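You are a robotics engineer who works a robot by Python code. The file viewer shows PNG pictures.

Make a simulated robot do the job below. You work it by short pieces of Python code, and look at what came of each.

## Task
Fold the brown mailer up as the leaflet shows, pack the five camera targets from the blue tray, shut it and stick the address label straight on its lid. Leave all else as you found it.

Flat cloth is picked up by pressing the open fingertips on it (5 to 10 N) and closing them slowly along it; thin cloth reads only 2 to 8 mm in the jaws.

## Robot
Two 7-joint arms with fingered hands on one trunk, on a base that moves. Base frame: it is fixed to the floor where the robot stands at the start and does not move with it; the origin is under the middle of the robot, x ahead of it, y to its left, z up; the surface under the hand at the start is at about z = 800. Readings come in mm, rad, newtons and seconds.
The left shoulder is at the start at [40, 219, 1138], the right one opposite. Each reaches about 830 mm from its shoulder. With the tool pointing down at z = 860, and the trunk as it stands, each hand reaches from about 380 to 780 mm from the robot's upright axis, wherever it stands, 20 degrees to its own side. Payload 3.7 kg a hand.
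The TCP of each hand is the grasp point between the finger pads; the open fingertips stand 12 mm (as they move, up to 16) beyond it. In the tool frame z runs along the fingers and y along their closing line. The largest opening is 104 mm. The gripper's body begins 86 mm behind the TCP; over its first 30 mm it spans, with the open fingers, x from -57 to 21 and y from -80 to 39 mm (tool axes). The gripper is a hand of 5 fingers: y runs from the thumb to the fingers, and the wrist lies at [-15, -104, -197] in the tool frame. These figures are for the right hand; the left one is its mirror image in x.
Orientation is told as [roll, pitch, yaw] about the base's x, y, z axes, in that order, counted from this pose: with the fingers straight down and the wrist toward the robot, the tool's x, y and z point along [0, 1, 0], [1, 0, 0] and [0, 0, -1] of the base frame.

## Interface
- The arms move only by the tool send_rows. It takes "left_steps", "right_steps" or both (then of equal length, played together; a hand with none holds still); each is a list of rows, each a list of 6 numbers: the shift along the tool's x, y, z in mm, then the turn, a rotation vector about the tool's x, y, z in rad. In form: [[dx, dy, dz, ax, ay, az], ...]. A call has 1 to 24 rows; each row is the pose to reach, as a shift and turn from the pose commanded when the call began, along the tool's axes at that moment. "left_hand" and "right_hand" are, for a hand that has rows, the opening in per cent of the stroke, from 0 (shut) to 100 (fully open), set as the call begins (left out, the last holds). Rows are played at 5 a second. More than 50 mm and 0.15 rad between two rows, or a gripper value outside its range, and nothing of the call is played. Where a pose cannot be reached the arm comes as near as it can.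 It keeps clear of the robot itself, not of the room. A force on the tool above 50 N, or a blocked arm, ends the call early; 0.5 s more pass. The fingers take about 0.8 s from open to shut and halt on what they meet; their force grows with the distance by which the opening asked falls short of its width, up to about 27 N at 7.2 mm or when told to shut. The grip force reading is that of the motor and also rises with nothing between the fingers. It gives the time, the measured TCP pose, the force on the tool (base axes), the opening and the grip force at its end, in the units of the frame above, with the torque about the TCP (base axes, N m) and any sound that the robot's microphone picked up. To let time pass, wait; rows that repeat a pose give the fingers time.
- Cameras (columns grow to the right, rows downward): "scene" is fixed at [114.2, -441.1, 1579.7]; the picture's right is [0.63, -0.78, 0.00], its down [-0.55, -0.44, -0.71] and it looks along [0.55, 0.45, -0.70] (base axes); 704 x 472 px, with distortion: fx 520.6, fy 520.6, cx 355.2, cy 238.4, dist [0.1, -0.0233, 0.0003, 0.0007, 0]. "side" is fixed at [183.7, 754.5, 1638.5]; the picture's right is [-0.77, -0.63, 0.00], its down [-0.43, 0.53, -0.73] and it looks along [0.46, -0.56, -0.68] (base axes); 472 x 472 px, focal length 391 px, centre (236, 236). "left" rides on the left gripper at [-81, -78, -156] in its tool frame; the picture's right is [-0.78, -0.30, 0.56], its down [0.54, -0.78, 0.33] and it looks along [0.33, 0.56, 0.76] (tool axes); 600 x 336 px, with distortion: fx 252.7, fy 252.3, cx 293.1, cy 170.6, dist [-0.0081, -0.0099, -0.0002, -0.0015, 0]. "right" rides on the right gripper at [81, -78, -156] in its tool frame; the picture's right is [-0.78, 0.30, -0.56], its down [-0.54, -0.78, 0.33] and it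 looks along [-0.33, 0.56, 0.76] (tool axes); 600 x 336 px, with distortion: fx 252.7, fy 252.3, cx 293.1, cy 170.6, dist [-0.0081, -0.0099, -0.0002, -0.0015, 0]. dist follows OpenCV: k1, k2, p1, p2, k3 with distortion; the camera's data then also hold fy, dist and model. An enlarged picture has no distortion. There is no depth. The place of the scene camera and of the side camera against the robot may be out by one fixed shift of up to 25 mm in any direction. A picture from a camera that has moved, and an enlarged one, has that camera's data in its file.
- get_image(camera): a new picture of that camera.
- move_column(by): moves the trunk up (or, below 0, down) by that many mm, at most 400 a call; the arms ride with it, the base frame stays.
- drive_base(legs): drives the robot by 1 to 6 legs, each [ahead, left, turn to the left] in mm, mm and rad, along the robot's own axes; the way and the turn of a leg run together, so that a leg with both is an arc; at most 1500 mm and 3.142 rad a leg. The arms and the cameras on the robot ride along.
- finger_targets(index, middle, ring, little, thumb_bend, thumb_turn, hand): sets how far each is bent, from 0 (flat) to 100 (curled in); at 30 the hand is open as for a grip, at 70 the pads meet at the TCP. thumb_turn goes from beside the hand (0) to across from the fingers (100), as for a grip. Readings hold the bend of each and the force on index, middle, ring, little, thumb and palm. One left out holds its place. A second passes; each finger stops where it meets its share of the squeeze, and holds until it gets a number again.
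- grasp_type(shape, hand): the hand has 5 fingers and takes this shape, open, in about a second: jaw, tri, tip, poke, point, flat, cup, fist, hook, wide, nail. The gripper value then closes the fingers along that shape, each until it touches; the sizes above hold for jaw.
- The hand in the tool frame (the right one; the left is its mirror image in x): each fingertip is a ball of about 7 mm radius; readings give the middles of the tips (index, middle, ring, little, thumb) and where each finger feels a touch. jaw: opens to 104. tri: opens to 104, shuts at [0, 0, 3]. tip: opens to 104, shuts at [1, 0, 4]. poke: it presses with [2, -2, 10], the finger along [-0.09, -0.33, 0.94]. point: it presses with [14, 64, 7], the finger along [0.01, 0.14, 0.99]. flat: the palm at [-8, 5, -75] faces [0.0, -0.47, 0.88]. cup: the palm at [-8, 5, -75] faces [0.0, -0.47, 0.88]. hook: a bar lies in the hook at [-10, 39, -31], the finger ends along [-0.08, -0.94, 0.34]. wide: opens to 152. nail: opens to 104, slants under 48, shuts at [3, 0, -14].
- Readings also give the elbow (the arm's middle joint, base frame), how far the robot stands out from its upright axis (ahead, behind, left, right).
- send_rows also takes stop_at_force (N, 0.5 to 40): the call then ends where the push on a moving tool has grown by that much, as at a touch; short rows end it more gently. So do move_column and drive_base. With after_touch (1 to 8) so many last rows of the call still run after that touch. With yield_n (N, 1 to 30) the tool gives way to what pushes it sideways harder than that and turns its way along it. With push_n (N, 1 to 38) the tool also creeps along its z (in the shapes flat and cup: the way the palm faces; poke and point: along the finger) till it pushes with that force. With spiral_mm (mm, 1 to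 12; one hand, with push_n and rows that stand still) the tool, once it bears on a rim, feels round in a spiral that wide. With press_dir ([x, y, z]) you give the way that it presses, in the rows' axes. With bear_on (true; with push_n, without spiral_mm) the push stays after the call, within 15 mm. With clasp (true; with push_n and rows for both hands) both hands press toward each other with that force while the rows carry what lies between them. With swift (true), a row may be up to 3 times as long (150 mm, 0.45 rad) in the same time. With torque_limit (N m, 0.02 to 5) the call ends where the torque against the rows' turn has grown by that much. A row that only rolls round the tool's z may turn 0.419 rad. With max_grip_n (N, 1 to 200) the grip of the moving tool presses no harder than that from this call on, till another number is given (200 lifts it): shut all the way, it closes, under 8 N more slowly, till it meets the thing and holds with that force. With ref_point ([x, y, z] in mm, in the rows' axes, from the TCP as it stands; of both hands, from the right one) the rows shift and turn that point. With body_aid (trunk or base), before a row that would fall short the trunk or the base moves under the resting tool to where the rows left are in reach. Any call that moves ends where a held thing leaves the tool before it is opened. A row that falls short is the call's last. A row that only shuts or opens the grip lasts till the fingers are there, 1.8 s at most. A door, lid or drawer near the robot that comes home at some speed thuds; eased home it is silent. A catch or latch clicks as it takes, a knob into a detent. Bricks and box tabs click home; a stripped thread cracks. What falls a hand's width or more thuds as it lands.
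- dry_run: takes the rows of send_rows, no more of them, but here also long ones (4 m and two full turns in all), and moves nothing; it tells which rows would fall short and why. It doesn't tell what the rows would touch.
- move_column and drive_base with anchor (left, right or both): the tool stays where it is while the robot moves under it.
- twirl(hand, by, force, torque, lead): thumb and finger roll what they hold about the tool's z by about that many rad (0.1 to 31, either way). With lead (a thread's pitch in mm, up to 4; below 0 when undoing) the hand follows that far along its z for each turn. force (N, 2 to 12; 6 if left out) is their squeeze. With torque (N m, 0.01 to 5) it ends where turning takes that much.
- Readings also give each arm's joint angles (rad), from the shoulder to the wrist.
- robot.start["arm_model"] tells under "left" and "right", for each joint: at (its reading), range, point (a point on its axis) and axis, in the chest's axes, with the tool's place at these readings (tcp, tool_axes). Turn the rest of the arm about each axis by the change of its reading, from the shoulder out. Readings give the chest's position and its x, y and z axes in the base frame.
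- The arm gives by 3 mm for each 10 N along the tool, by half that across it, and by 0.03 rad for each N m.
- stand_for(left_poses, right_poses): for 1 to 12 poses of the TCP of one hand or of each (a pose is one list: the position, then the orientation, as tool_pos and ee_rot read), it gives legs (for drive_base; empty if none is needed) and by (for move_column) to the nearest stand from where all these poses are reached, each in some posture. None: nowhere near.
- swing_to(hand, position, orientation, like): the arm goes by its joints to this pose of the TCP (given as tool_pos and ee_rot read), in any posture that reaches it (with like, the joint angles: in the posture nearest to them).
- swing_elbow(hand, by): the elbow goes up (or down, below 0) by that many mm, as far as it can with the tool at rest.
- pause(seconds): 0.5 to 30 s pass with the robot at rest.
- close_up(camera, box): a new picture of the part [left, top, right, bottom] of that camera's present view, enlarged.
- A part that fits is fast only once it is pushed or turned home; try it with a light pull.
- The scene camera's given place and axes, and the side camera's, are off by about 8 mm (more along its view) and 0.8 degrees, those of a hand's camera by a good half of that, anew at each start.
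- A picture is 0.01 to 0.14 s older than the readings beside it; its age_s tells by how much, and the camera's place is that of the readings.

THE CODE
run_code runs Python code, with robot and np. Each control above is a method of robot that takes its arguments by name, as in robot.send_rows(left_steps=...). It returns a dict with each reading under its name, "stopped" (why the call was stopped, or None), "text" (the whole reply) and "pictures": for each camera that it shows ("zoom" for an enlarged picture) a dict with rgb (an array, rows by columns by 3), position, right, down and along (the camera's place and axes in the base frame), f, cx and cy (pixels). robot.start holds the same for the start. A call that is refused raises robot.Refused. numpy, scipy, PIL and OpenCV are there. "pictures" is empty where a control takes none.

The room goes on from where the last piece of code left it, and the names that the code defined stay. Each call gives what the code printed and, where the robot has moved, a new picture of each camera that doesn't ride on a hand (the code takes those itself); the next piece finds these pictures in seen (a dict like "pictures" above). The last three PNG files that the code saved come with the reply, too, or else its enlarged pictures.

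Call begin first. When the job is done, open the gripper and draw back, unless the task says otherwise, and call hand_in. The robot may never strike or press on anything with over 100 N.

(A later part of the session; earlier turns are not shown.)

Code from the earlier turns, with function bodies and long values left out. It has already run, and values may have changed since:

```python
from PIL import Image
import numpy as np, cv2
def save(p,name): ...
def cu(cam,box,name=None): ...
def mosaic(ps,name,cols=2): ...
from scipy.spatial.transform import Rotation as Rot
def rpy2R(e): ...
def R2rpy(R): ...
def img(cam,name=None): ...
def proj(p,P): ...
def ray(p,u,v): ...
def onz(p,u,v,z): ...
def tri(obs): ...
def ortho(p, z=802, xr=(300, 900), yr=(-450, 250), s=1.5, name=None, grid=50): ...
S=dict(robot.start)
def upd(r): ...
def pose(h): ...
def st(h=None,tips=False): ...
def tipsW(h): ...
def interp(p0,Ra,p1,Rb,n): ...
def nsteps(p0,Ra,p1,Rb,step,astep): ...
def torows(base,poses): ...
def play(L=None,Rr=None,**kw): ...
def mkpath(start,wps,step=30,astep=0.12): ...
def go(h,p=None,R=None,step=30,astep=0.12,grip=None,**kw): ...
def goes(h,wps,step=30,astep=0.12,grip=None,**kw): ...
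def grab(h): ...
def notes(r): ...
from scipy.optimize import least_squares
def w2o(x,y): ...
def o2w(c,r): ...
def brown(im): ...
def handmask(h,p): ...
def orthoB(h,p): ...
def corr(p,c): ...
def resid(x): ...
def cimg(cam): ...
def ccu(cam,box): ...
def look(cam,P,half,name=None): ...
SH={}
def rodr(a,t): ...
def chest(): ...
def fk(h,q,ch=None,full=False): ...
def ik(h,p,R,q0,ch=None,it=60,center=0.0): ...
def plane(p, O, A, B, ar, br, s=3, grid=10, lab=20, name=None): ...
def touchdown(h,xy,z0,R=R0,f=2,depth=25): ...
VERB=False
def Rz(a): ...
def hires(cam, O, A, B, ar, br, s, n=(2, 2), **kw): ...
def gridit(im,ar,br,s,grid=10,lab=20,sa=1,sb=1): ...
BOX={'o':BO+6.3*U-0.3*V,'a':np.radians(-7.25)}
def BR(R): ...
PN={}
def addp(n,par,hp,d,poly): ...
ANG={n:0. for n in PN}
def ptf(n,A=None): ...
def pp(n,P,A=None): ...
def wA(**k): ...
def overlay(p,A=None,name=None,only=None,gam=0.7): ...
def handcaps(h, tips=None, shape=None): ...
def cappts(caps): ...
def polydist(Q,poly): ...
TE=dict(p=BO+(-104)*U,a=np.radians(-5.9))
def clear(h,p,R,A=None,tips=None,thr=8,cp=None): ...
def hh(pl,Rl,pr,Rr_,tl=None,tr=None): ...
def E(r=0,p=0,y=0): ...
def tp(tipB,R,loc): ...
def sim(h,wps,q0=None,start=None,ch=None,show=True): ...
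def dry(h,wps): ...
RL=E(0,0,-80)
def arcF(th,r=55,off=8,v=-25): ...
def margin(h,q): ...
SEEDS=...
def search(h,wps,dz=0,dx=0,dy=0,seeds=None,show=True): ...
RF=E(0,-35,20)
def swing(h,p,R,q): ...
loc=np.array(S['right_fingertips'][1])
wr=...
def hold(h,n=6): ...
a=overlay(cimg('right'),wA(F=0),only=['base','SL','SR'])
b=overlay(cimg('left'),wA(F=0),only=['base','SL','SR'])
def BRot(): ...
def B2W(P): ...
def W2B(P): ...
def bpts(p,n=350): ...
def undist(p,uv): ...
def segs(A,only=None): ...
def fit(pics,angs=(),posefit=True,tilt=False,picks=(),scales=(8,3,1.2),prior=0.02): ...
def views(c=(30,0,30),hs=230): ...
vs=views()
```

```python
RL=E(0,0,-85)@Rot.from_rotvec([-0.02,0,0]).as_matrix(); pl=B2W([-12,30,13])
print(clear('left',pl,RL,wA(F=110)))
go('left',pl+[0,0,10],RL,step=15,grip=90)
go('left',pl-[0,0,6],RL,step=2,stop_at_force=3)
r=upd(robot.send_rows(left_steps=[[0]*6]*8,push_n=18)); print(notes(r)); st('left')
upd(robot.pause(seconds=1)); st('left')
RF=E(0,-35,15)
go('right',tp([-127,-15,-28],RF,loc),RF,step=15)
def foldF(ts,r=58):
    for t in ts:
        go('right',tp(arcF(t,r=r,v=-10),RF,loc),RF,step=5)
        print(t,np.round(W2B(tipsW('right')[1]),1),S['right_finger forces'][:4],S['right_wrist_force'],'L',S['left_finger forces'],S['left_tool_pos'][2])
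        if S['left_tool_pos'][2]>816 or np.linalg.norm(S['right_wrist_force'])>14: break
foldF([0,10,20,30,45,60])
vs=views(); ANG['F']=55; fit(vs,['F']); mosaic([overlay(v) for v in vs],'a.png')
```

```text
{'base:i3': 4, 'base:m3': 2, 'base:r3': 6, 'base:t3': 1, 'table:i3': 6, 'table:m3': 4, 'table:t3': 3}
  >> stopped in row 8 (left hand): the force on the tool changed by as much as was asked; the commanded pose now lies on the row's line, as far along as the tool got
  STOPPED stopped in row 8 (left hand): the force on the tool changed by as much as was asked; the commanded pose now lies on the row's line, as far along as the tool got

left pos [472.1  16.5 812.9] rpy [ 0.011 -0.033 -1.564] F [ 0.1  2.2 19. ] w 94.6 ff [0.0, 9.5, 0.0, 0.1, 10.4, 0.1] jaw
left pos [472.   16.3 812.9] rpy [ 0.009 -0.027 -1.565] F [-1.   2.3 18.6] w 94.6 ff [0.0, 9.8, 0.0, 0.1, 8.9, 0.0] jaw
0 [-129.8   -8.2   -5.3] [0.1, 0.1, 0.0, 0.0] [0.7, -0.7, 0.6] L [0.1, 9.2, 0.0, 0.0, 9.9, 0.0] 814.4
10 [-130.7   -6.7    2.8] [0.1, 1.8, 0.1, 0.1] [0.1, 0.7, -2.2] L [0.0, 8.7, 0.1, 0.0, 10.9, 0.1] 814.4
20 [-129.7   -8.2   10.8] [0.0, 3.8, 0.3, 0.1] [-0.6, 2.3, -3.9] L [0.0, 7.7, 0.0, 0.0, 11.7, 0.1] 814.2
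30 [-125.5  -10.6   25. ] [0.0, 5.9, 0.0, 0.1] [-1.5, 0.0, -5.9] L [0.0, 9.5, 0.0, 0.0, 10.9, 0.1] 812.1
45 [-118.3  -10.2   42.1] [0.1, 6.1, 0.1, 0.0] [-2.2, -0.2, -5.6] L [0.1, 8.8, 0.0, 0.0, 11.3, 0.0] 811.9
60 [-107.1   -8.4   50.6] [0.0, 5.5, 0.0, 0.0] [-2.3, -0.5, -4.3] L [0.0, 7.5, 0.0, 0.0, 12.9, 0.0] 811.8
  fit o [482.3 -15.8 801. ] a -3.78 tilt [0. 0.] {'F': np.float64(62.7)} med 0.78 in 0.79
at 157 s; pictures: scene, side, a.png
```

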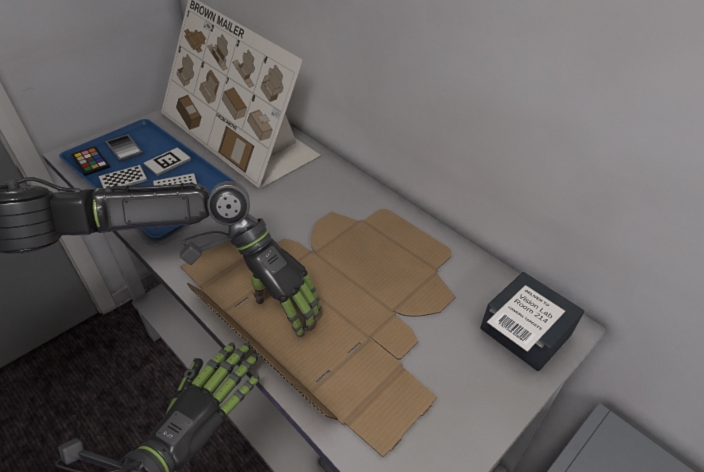

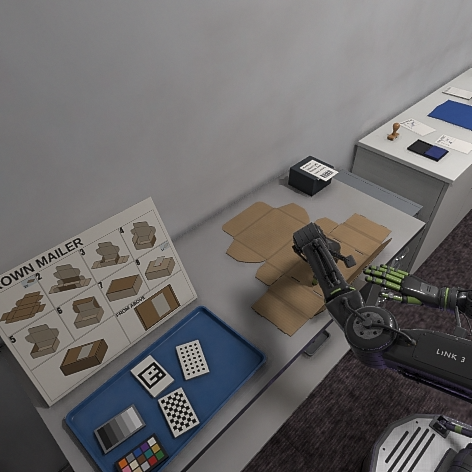

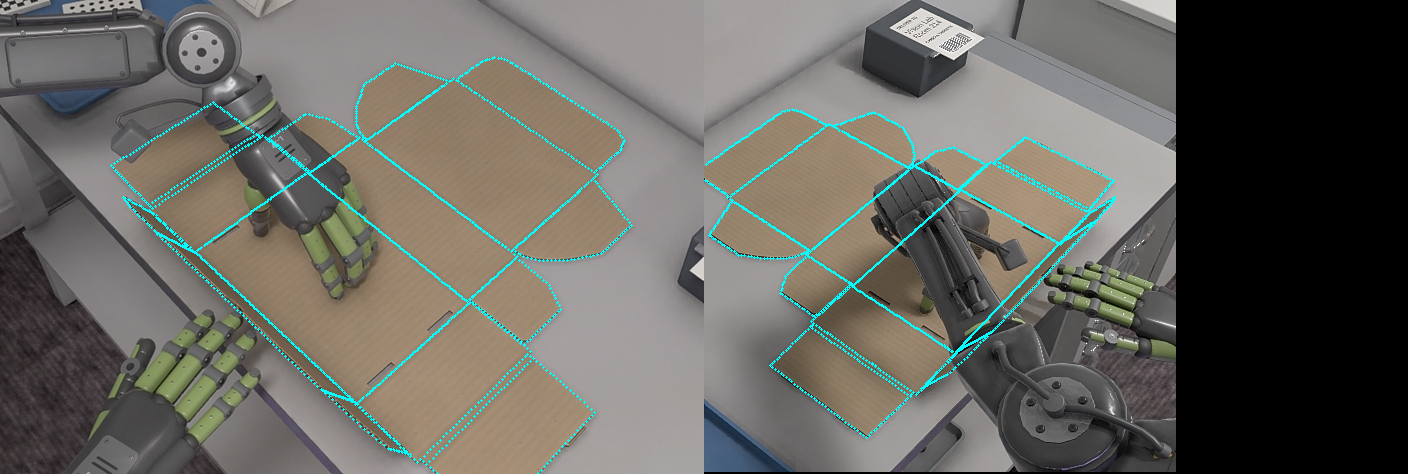

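```python
foldF([70,80,90,100,105],r=57)
vs=views(); ANG['F']=105; fit(vs,['F']); a=overlay(vs[0])
foldF([100,95,90,85,80,70,55],r=57)
vs=views(); ANG['F']=80; fit(vs,['F']); mosaic([a,overlay(vs[0])],'a.png')
```

```text
70 [-99.3  -7.4  54.9] [0.0, 5.6, 0.1, 0.1] [-2.9, 1.1, -5.4] L [0.0, 6.7, 0.0, 0.0, 13.8, 0.0] 812.1
80 [-89.1  -9.8  58.5] [0.0, 6.0, 0.0, 0.0] [-4.3, 2.7, -4.3] L [0.1, 4.6, 0.0, 0.1, 13.7, 0.0] 812.4
90 [-82.4  -7.8  59.2] [0.0, 5.5, 0.1, 0.0] [-2.2, 2.3, -4.8] L [0.0, 6.3, 0.0, 0.1, 12.2, 0.0] 812.4
100 [-68.5 -14.9  70.5] [0.0, 3.2, 0.0, 0.1] [-2.5, 1.1, -1.4] L [0.1, 7.4, 0.0, 0.0, 11.1, 0.0] 812.8
105 [-65.1 -11.8  69.4] [0.0, 2.3, 0.0, 0.0] [-2.4, -0.5, 0.3] L [0.0, 6.5, 0.0, 0.1, 11.8, 0.1] 813.5
  fit o [483.2 -17.  801. ] a -3.27 tilt [0. 0.] {'F': np.float64(104.6)} med 0.78 in 0.8
100 [-70.1  -8.4  65.1] [0.0, 2.6, 0.0, 0.0] [-2.5, -1.1, 2.3] L [0.0, 6.0, 0.0, 0.1, 12.0, 0.0] 813.6
95 [-74.1  -9.   63.9] [0.1, 4.1, 0.0, 0.0] [-1.2, 1.1, 1.7] L [0.0, 7.6, 0.0, 0.0, 11.1, 0.1] 814.0
90 [-82.2  -6.2  62.2] [0.0, 4.4, 0.1, 0.0] [-2.2, 1.1, 3.9] L [0.0, 5.6, 0.0, 0.0, 12.5, 0.0] 813.5
85 [-86.3  -7.   64.5] [0.1, 5.9, 0.0, 0.1] [-1.5, 2.6, 4.3] L [0.0, 8.2, 0.0, 0.0, 10.7, 0.1] 812.6
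80 [-87.9  -7.3  60.9] [0.1, 7.8, 0.1, 0.0] [-2.0, 3.0, 4.3] L [0.0, 4.6, 0.0, 0.0, 14.0, 0.1] 812.6
70 [-101.    -6.9   59.2] [0.0, 9.1, 0.1, 0.0] [-1.6, 4.2, 6.5] L [0.0, 5.1, 0.0, 0.0, 12.9, 0.1] 812.3
55 [-114.4   -6.4   50.9] [0.0, 11.6, 0.1, 0.0] [-5.3, 5.9, 9.4] L [0.1, 6.7, 0.0, 0.1, 9.4, 0.1] 812.5
  fit o [483.3 -17.4 801. ] a -3.1 tilt [0. 0.] {'F': np.float64(99.8)} med 1.15 in 0.65
at 168 s; pictures: scene, side, a.png
```

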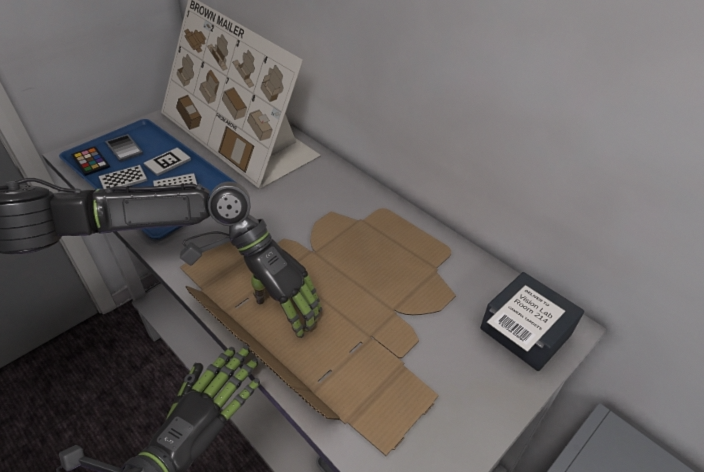

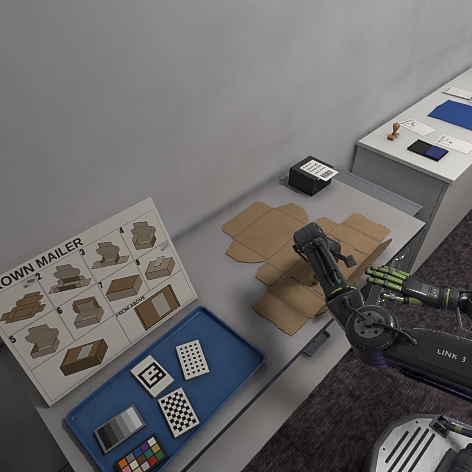

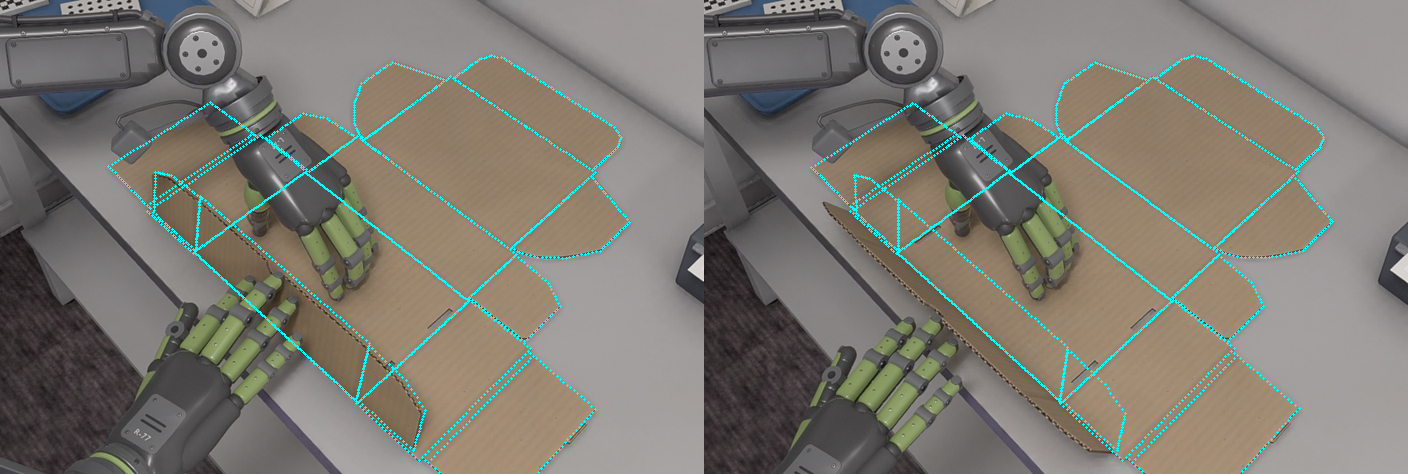

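```python
for t,r_ in [(57,63),(57,70),(55,80),(40,90)]:
    go('right',tp(arcF(t,r=r_,v=-10),RF,loc),RF,step=4); print(np.round(W2B(tipsW('right')[1]),1),S['right_finger forces'][:4],S['right_wrist_force'])
vs=views(); ANG['F']=60; fit(vs,['F']); mosaic([overlay(v) for v in vs],'a.png')
```

```text
[-110.8  -10.3   50. ] [0.1, 14.2, 0.1, 0.1] [-4.9, 5.7, 8.8]
[-112.2  -14.7   49.1] [0.0, 0.0, 0.0, 0.0] [-0.8, 0.1, 0.0]
[-122.8  -12.5   64.1] [0.0, 0.0, 0.0, 0.0] [-0.7, 0.3, 0.3]
[-146.5   -8.3   54.6] [0.1, 0.0, 0.1, 0.0] [-1.0, 0.6, 0.0]
  fit o [486.  -18.3 801. ] a -1.46 tilt [0. 0.] {'F': np.float64(60.3)} med 0.91 in 0.75
at 174 s; pictures: scene, side, a.png
```

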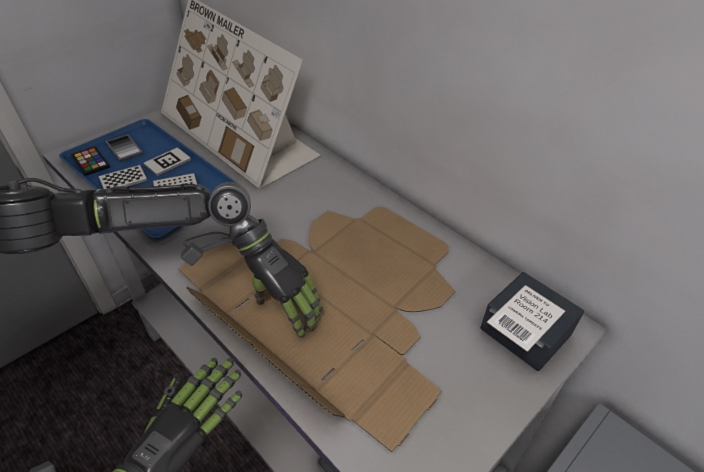

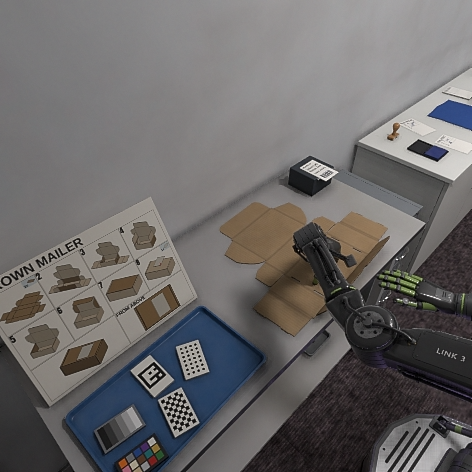

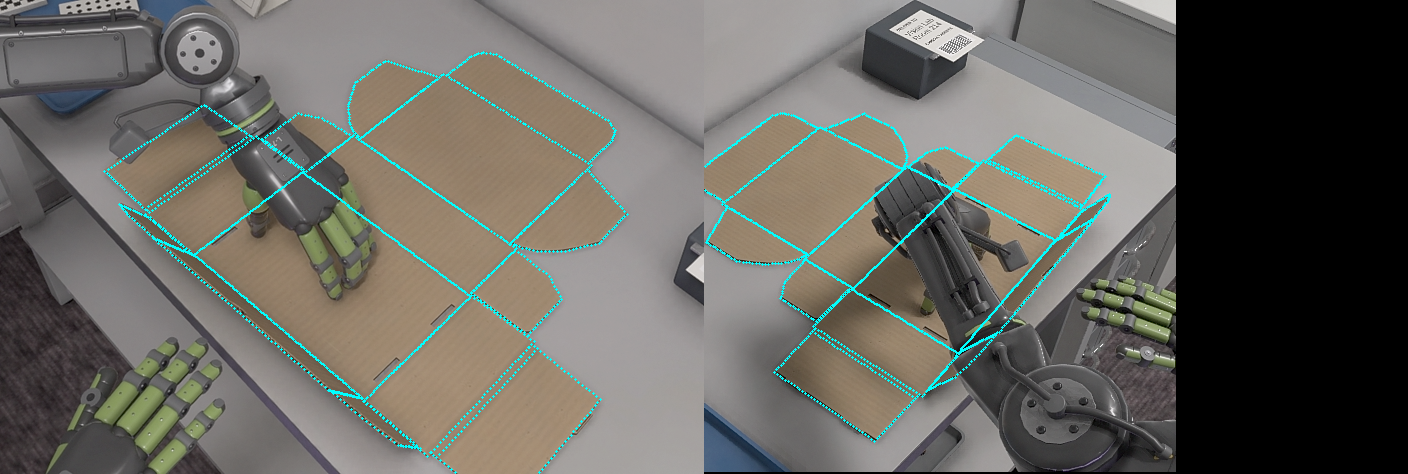

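```python
def nrmF(t): t=np.radians(t); return np.array([-np.sin(t),0,-np.cos(t)])
R1=E(0,-30,10)
goes('right',[(tp(arcF(60,r=56,off=35,v=-38),R1,loc),R1),(tp(arcF(60,r=56,off=12,v=-38),R1,loc),R1)],step=8)
for t in (60,70,80,90,100,108,114):
    R1=E(0,-30+(t-60)*0.3,10); r_=56-(t-60)*0.09
    go('right',tp(arcF(t,r=r_,off=9,v=-38),R1,loc),R1,step=4); print(t,np.round(W2B(tipsW('right')[1]),1),S['right_finger forces'][:4],S['right_wrist_force'],'L',S['left_finger forces'])
vs=views(); ANG['F']=112; fit(vs,['F']); a=overlay(vs[0]); upd(robot.pause(seconds=1))
p0=pose('right')[0]
for d in (4,8,12,16,20,30,45):
    go('right',p0+BR(np.eye(3))@np.array([-d,0,d*0.15]),R1,step=4); print(d,S['right_finger forces'][:4],S['right_wrist_force'])
vs=views(); ANG['F']=92; fit(vs,['F']); mosaic([a,overlay(vs[0])],'a.png')
```

```text
60 [-108.9  -38.7   47.8] [0.0, 0.3, 0.0, 0.0] [0.4, 0.4, 0.0] L [0.0, 7.9, 0.0, 0.1, 11.0, 0.0]
70 [-99.1 -35.1  52.6] [0.0, 0.3, 0.0, 0.0] [-0.9, -0.4, 0.3] L [0.0, 7.7, 0.0, 0.1, 11.2, 0.0]
80 [-89.7 -36.4  53.9] [0.0, 1.7, 0.0, 0.1] [-2.2, 0.4, -0.9] L [0.0, 8.4, 0.1, 0.1, 10.4, 0.0]
90 [-78.1 -38.3  57.2] [0.0, 1.9, 0.0, 0.0] [-2.3, 0.0, -0.4] L [0.0, 7.0, 0.0, 0.0, 11.9, 0.0]
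100 [-71.2 -36.3  57. ] [0.0, 2.5, 0.0, 0.0] [-2.9, -0.2, -0.1] L [0.0, 9.4, 0.0, 0.0, 8.7, 0.0]
108 [-63.7 -37.9  56.1] [0.0, 2.9, 0.0, 0.0] [-2.8, -0.1, 0.1] L [0.0, 8.6, 0.0, 0.0, 10.2, 0.0]
114 [-57.1 -39.2  54.7] [0.0, 3.3, 0.1, 0.0] [-3.9, 0.8, 0.3] L [0.0, 7.3, 0.1, 0.1, 11.1, 0.1]
  fit o [486.  -18.3 801. ] a -1.48 tilt [0. 0.] {'F': np.float64(125.1)} med 0.81 in 0.81
4 [0.0, 2.7, 0.1, 0.0] [-2.2, 0.1, 0.7]
8 [0.1, 1.6, 0.0, 0.1] [-1.1, 0.4, 1.2]
12 [0.0, 1.9, 0.0, 0.0] [-1.5, 0.2, 0.3]
16 [0.0, 1.4, 0.1, 0.0] [-0.7, -1.2, 0.8]
20 [0.1, 0.8, 0.0, 0.1] [-1.0, -0.1, -0.1]
30 [0.1, 0.2, 0.0, 0.0] [0.0, 0.1, -0.3]
45 [0.1, 0.0, 0.1, 0.1] [0.4, 0.3, 0.6]
  fit o [486.1 -18.4 801. ] a -1.47 tilt [0. 0.] {'F': np.float64(104.8)} med 0.86 in 0.8
at 192 s; pictures: scene, side, a.png
```

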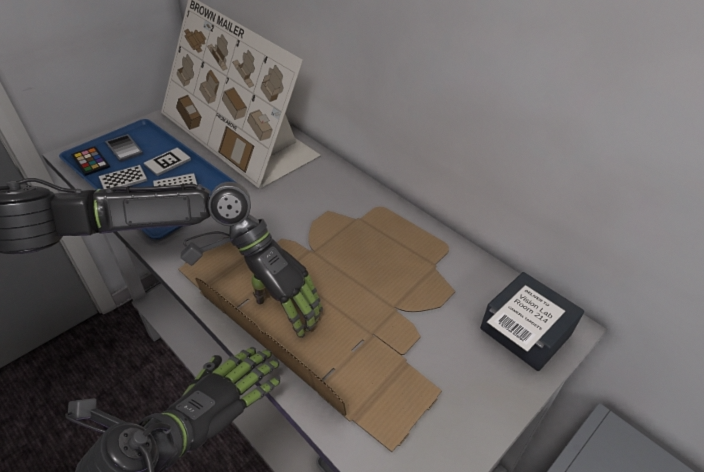

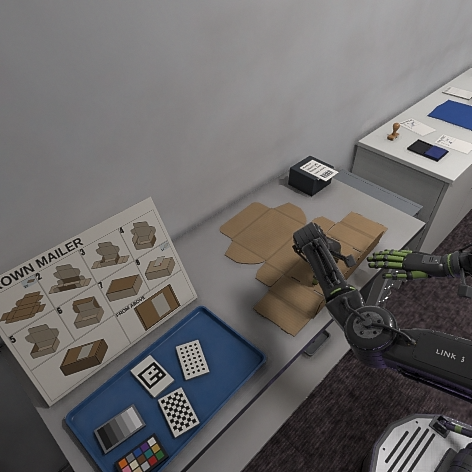

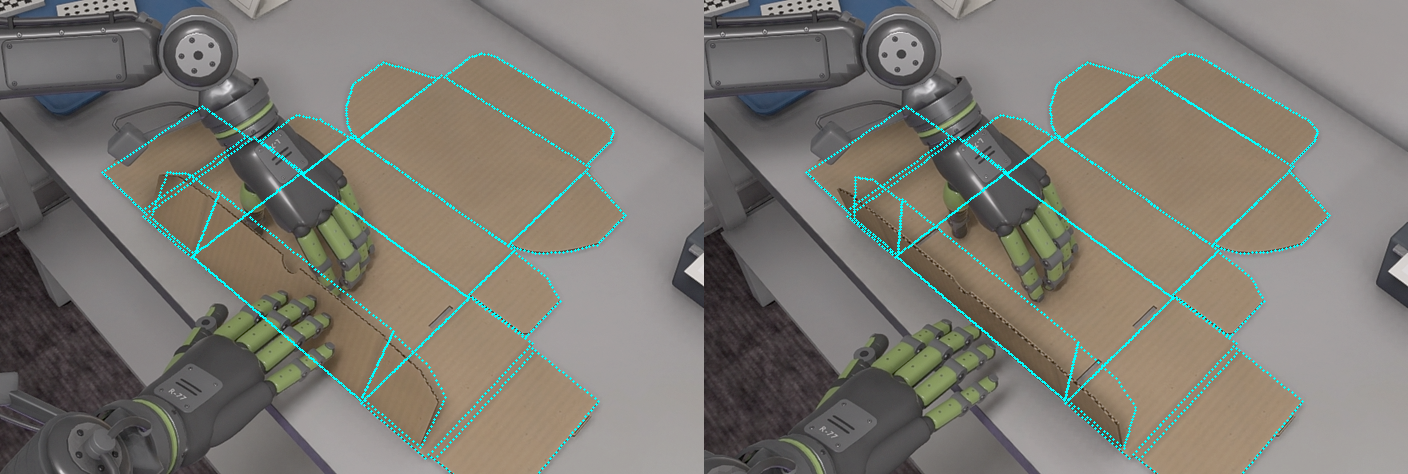

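```python
def bpts(p,n=900):
    im0=np.asarray(p['rgb']).astype(np.float32); im=cv2.GaussianBlur(im0,(0,0),1.0); R_,G_,B_=im[...,0],im[...,1],im[...,2]; s=im.sum(-1)+10
    br=((R_-B_)/s>0.07)&(R_>G_*1.08)&(s>50)
    br=cv2.morphologyEx(br.astype(np.uint8),cv2.MORPH_OPEN,np.ones((3,3),np.uint8))
    nl,lab,stt,_=cv2.connectedComponentsWithStats(br); br=np.isin(lab,[i for i in range(1,nl) if stt[i,4]>400]).astype(np.uint8)
    br=cv2.morphologyEx(br,cv2.MORPH_CLOSE,np.ones((5,5),np.uint8))
    occ=((G_>R_*1.05)|(s<175))&(br==0); occ=cv2.morphologyEx(occ.astype(np.uint8),cv2.MORPH_OPEN,np.ones((5,5),np.uint8)); occ=cv2.dilate(occ,np.ones((13,13),np.uint8))
    e=(br>0)&(cv2.erode(br,np.ones((3,3),np.uint8))==0)
    L=np.clip(80*np.log(cv2.GaussianBlur(im0[...,0],(0,0),1.5)+5)-200,0,255).astype(np.uint8)
    e|=(cv2.Canny(L,14,28,L2gradient=True)>0)&(cv2.erode(br,np.ones((7,7),np.uint8))>0)
    e&=occ==0; e[:3]=0;e[-3:]=0;e[:,:3]=0;e[:,-3:]=0
    v,u=np.nonzero(e); k=np.random.RandomState(0).permutation(len(u))[:n]; return np.c_[u[k],v[k]].astype(float)
def scan(pics,n,rng,step=2,setit=True):
    data=[({k:v for k,v in p.items() if k!='dist'},undist(p,bpts(p)),p['f']/np.linalg.norm(p['position']-BOX['o'])) for p in pics]; sc_=[]; ts=np.arange(rng[0],rng[1]+.1,step)
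    for t in ts:
        a,b=segs(wA(**{n:t})); c=0
        for q,uv,sc in data:
            if len(uv)==0: continue
            ok=((a-q['position'])@q['along']>30)&((b-q['position'])@q['along']>30)
            A_=proj(q,a[ok]); e=proj(q,b[ok])-A_
            tt=np.clip(((uv[:,None]-A_)*e).sum(-1)/((e*e).sum(-1)+1e-9),0,1); d=np.linalg.norm(uv[:,None]-(A_+tt[...,None]*e),axis=-1).min(1)/sc
            c+=np.exp(-d*d/8).sum()
        sc_.append(c)
    sc_=np.array(sc_); i=sc_.argmax()
    if setit: ANG[n]=float(ts[i])
    print('  scan',n,ts[i],'gain',round(sc_[i]-np.median(sc_)))
scan(vs,'F',(50,130)); fit(vs,['F'],scales=(2,1.2))
o=overlay(vs[0])
for u,v in bpts(vs[0]).astype(int): o['rgb'][v,u]=(255,0,0)
mosaic([o,overlay(vs[1])],'a.png')
```

```text
scan F 82.0 gain 145
  fit o [486.3 -18.1 801. ] a -1.46 tilt [0. 0.] {'F': np.float64(82.9)} med 1.0 in 0.73
at 192 s; pictures: a.png
```

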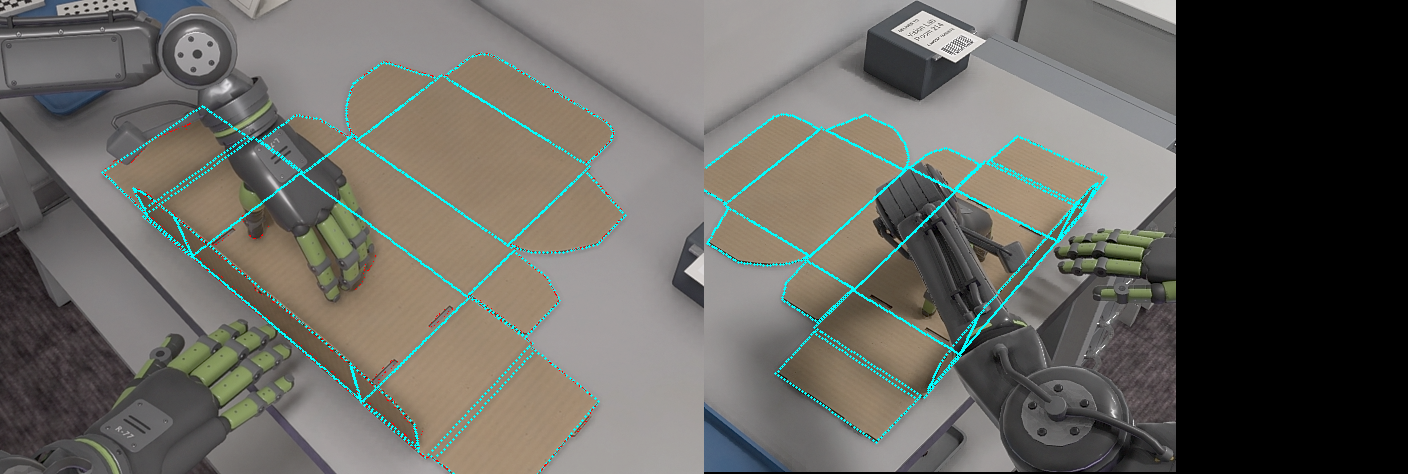

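```python
go('left',pose('left')[0]+[0,0,15],None,step=8)
RL=E(0,0,-88)@Rot.from_rotvec([-0.012,0,0]).as_matrix(); pl=B2W([8,15,13])
go('left',pl+[0,0,8],RL,step=10)
def press(h,n,depth=16,rows=6):
    p,R=pose(h); go(h,p-[0,0,depth],None,step=2,stop_at_force=2.5)
    r=upd(robot.send_rows(**{h+'_steps':[[0]*6]*rows},push_n=n,press_dir=[float(x) for x in pose(h)[1].T@[0,0,-1]])); print(notes(r)); st(h)
def notes(r):
    t=r['text']; out=[]
    for l in t.split('\n'):
        k=l.split(':')[0]
        if 'joints allow a turn' in l or l.startswith('stopped in row'): continue
        if not k.startswith(('time_s','left_','right_','trunk travel','robot x','stands out','chest','at ')): out.append(l)
        elif 'touch' in k and VERB: out.append(l)
    return ' | '.join(o for o in out if o.strip())
press('left',14)
def pF(t,off=9): 
    R1=E(0,-30+(t-60)*0.3,10); return (tp(arcF(t,r=56-(t-60)*0.09,off=off,v=-38),R1,loc),R1)
goes('right',[pF(t) for t in (75,85,95,105,115,120)],step=4); st('right')
upd(robot.pause(seconds=2)); vs=views(); scan(vs,'F',(100,140))
goes('right',[pF(t) for t in (110,100,90,80)]+[pF(80,50)],step=5)
vs=views(); scan(vs,'F',(60,120)); fit(vs,['F'],scales=(2,1.2))
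print('leaflet',[onz(cimg('scene'),u,v,800).round() for u,v in [(261,188),(320,154),(162,111)]],'tray',[onz(cimg('scene'),u,v,815).round() for u,v in [(156,238),(243,189),(60,154),(146,119)]])
```

```text
STOPPED stopped in row 7 (left hand): the force on the tool changed by as much as was asked; the commanded pose now lies on the row's line, as far along as the tool got

left pos [497.   -5.2 813.5] rpy [ 0.008 -0.027 -1.57 ] F [-1.3  2.8 14.8] w 94.6 ff [0.1, 10.7, 0.0, 0.0, 3.8, 0.0] jaw
right pos [332.9 -57.6 812.4] rpy [-0.003 -0.214  0.15 ] F [-3.9 -0.2  0.3] w 95.9 ff [0.0, 3.1, 0.0, 0.1, 0.0, 0.1] flat
  scan F 120.0 gain 180
  scan F 90.0 gain 177
  fit o [486.4 -18.7 801. ] a -1.25 tilt [0. 0.] {'F': np.float64(89.5)} med 1.04 in 0.72
leaflet [array([704., 313., 800.]), array([891., 300., 800.]), array([748., 740., 800.])] tray [array([445., 340., 815.]), array([663., 326., 815.]), array([468., 731., 815.]), array([686., 715., 815.])]
at 208 s; pictures: scene, side, 302_zoom.png, 305_zoom.png, 307_zoom.png
```

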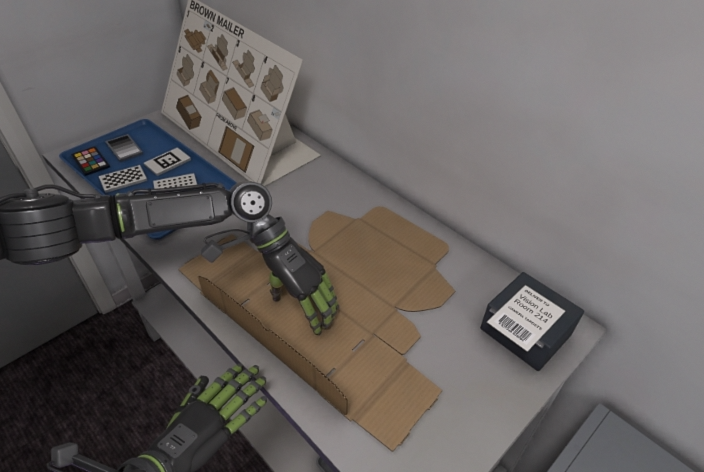

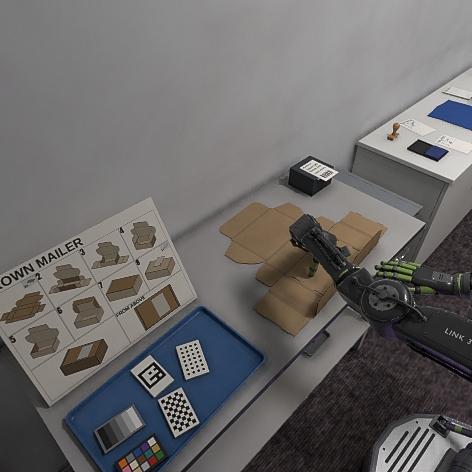

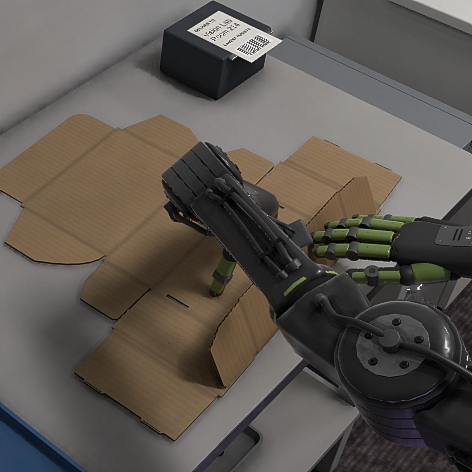

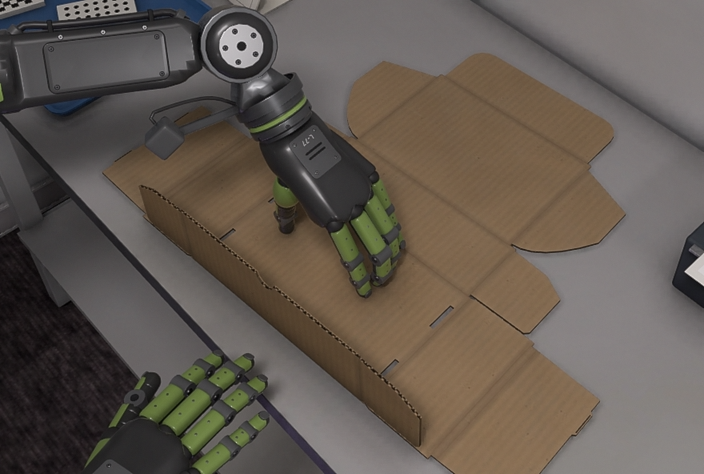

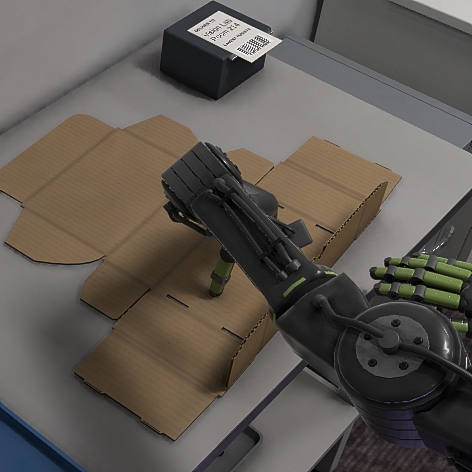

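```python
def views(c=(30,0,30),hs=230):
    v=[look('scene',B2W(c),hs),look('side',B2W(c),hs+60)]; return v
def show(vs,name='a.png',ov=True,only=None): mosaic([overlay(v,only=only) if ov else v for v in vs],name)
goes('right',[(pose('right')[0]+[-20,-60,60],None),(B2W([-170,-330,170]),E(0,-15,10))],step=30)
TU=Rz(TE['a'])[:,0]; TV=Rz(TE['a'])[:,1]
def drag(h,o_new,a_new,n=5,step=6):
    p,R=pose(h); o,a=BOX['o'].copy(),BOX['a']; k=int(np.clip(np.ceil(max(np.linalg.norm(o_new[:2]-o[:2]),abs(a_new-a)*200)/step),2,20)); P=[(p,R)]*3
    for t in np.arange(1,k+1)/k:
        Q=Rz((a_new-a)*t); d=(np.r_[o_new[:2],o[2]]-o)*t; P.append((o+d+Q@(p-o),Q@R))
    r=upd(robot.send_rows(**{h+'_steps':torows((p,R),P)},push_n=n,press_dir=[float(x) for x in R.T@[0,0,-1]])); print(notes(r),r['stopped']); st(h)
    BOX['o']=np.r_[o_new[:2],o[2]]; BOX['a']=a_new
drag('left',TE['p']+75*TU+(-5)*TV,np.radians(-5))
vs=views(); fit(vs,['F']); show(vs)
```

```text
None
left pos [452.8   4.5 814.2] rpy [ 0.01  -0.014 -1.626] F [1.7 0.6 5.1] w 91.3 ff [0.1, 4.5, 0.0, 0.0, 0.6, 0.0] jaw
  fit o [484.3 -18.8 801. ] a -1.08 tilt [0. 0.] {'F': np.float64(89.4)} med 0.99 in 0.73
at 214 s; pictures: scene, side, a.png
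```

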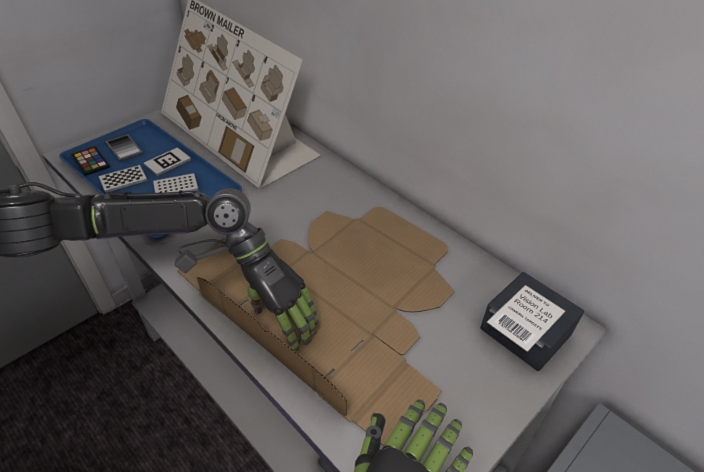

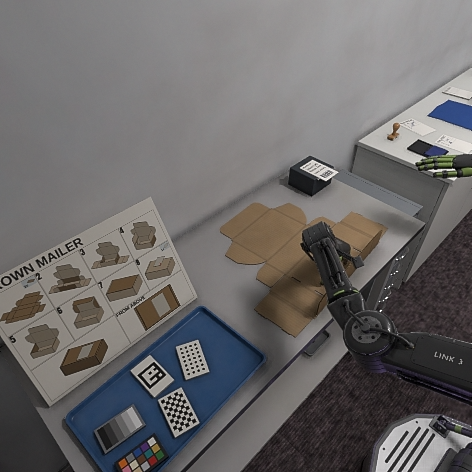

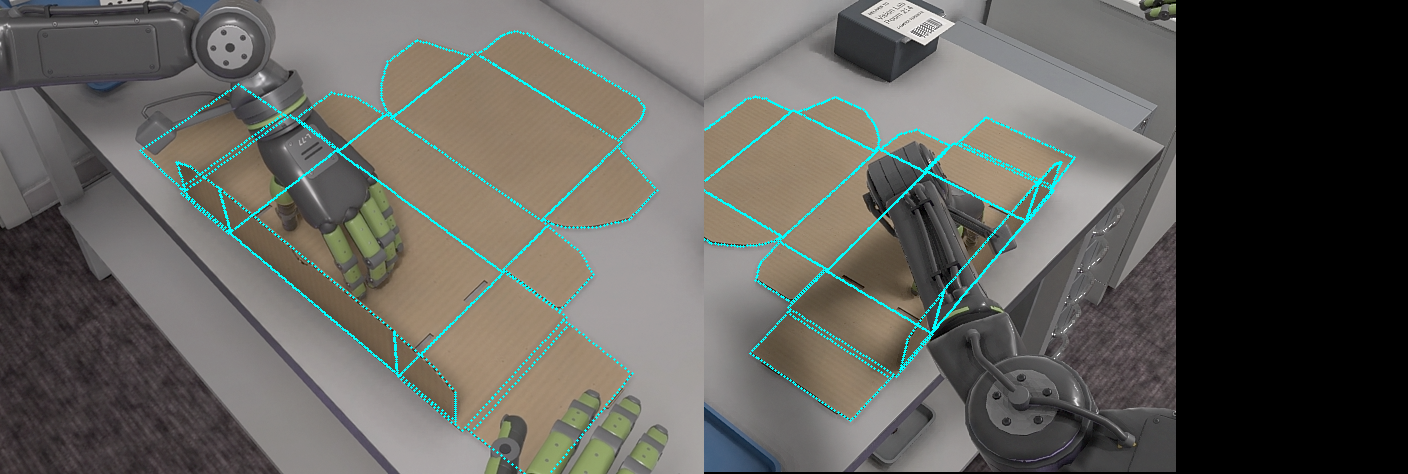

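```python
go('left',pose('left')[0]+[0,0,7],None,step=4,grip=100)
def RTn(lean,yaw): return Rz(TE['a'])@Rot.from_rotvec([0,np.radians(lean),0]).as_matrix()@rpy2R(np.radians([0,0,yaw]))
RL=RTn(10,-87); T=np.array(S['left_fingertips']); print((T@RL.T@Rz(TE['a'])).round(1))
def TW(u,v,z): return TE['p']*[1,1,0]+u*TU+v*TV+[0,0,z]
def WT(P): P=np.asarray(P,float); return np.stack([(P-TE['p'])@TU,(P-TE['p'])@TV,P[...,2]],-1)
print(WT(pose('left')[0]),WT(BOX['o']))
go('left',TW(85,0,822),RL,step=5)
go('left',TW(15,0,822),RL,step=5); st('left')
BOX['o']=TW(75,-8,801); BOX['a']=TE['a']
vs=views(); fit(vs,['F']); show(vs); print(WT(BOX['o']))
```

```text
[[ -3.7 -57.4  -2. ]
 [ 13.  -59.2  -6.9]
 [ 30.3 -58.4  -5.3]
 [ 47.2 -51.5   9.7]
 [ -3.9  58.2  -1.1]]
[ 83.49089719   9.92078061 817.2       ] [119.08922642  -8.93979077 801.        ]
left pos [379.6   2.7 821. ] rpy [-0.176  0.006 -1.621] F [ 0.3 -0.3  0.2] w 100.5 ff [0.3, 0.0, 0.0, 0.0, 0.0, 0.0] jaw
  fit o [440.  -16.4 801. ] a -3.98 tilt [0. 0.] {'F': np.float64(87.1)} med 0.97 in 0.76
[ 74.77668748 -11.12162708 801.        ]
at 219 s; pictures: scene, side, a.png
```

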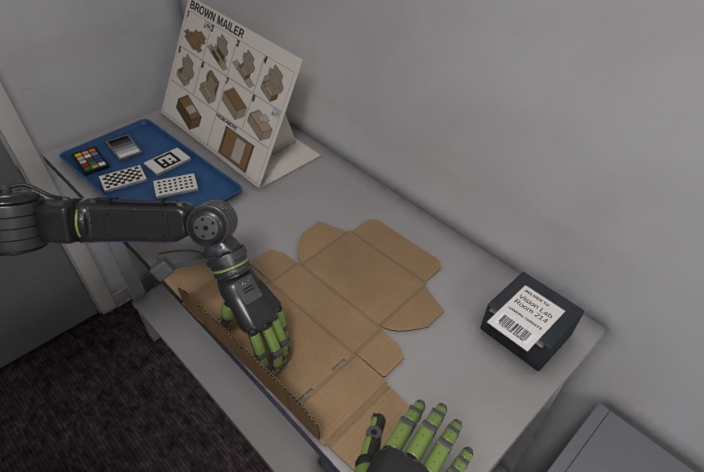

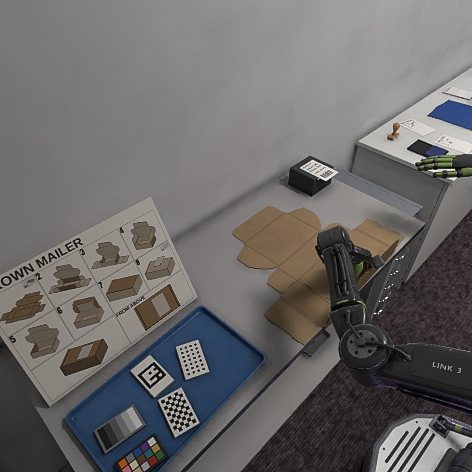

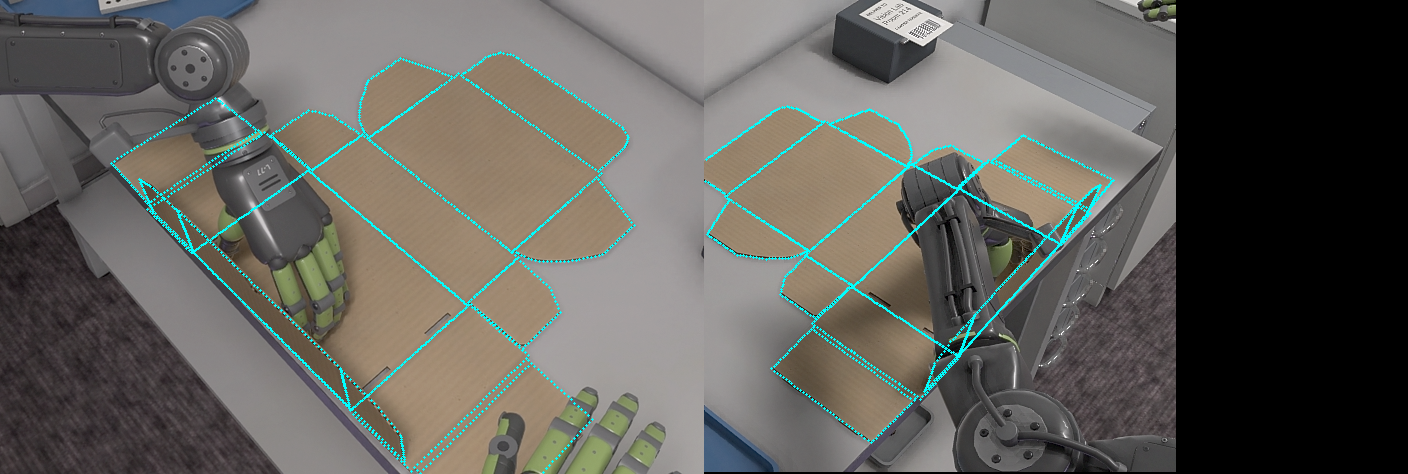

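```python
RL=RTn(10,-89)
go('left',TW(-34,-5,822),RL,step=5)
go('left',TW(-15,-5,826),RL,step=8); go('left',TW(0,40,960),RTn(0,-70),step=25)
BOX['o']=TW(26,-10,801); BOX['a']=TE['a']
vs=views(); fit(vs,['F']); print(WT(BOX['o']))
ar=(-330,330); br=(-60,90)
im=hires('scene',TW(0,0,800),-TV,-TU,ar,br,2,n=(3,1)); Image.fromarray(gridit(im,ar,br,2,sa=-1,sb=-1)).save('a.png')
def Rax(ax,deg): return Rot.from_rotvec(np.radians(deg)*np.asarray(ax,float)).as_matrix()
JAW=SH['jaw']; jm=JAW[1]
def scoop(th,tilt=0,r=145,v=-120,off=9,yaw=0):
    Rs=np.array([[1,0,0],[0,0,-1],[0,1,0.]]).T
    Q=Rax([0,-1,0],th); R=BR(Q@Rax([0,0,1],-yaw)@Rax([1,0,0],tilt)@Rs)
    tip=np.array([71.7,0,0])+Q@[r,v,-off]
    return tp(tip,R,jm),R
ws=[scoop(0,v=-200,off=-60),scoop(0,v=-200,off=-14),scoop(0,off=-14),scoop(25,8),scoop(60,10),scoop(95,10),scoop(130,10)]
for dx,dy,dz in [(100,-50,0),(100,-50,-60),(140,-60,-40)]:
    print(dx,dy,dz); search('right',ws,dz=dz,dx=dx,dy=dy,seeds=SEEDS+[[0.8,0.8,-1,1,-1,0.5,-2],[0.8,0.8,-1,1,1,0.5,2]])
for w,t in zip(ws[2:],[20,25,60,95,130]): print(t,clear('right',*w,wA(B=t),JAW))
```

```text
fit o [392.4 -17.3 801. ] a -6.74 tilt [0. 0.] {'F': np.float64(86.9)} med 0.89 in 0.8
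[ 27.56907888 -16.89646339 801.        ]
100 -50 0
100 -50 -60
140 -60 -40
     (np.float64(0.0), 0.45, 805, np.float64(0.72), [1.19, 0.58, -0.94, 0.79, 1.97, -1.53, 1.67], [-0.25, 0.28, 0.12, 1.98, 2.13, -1.16, -0.57])
     (np.float64(0.0), 0.31, 799, np.float64(0.93), [1.07, 0.45, -0.47, 0.79, 1.57, -1.7, 1.7], [-0.24, 0.21, 0.17, 1.98, 2.06, -1.24, -0.53])
     (np.float64(97.3), 0.03, 787, np.float64(0.55), [1.25, 0.61, -1.13, 0.79, -1.01, 1.47, -1.5], [0.15, -0.37, 0.76, 2.23, -1.51, 1.98, -2.97])
20 {'table:i1': -4, 'table:i2': -4, 'table:i3': -3, 'table:l1': -5, 'table:l2': -4, 'table:l3': 1, 'table:m1': -7, 'table:m2': -6, 'table:m3': -1, 'table:r1': -3, 'table:r2': -2, 'table:r3': 0}
25 {'DR:i1': 6, 'DR:i3': 6, 'DR:l3': 0, 'DR:m1': 7, 'DR:m3': 1, 'DR:r1': 6, 'DR:r3': 2}
60 {'DR:i3': 6, 'DR:l3': 0, 'DR:m3': 1, 'DR:r3': 2}
95 {'DR:i3': 6, 'DR:l3': 0, 'DR:m3': 1, 'DR:r3': 2}
130 {'DR:i3': 6, 'DR:l3': 0, 'DR:m3': 1, 'DR:r3': 2}
at 224 s; pictures: scene, side, a.png
```

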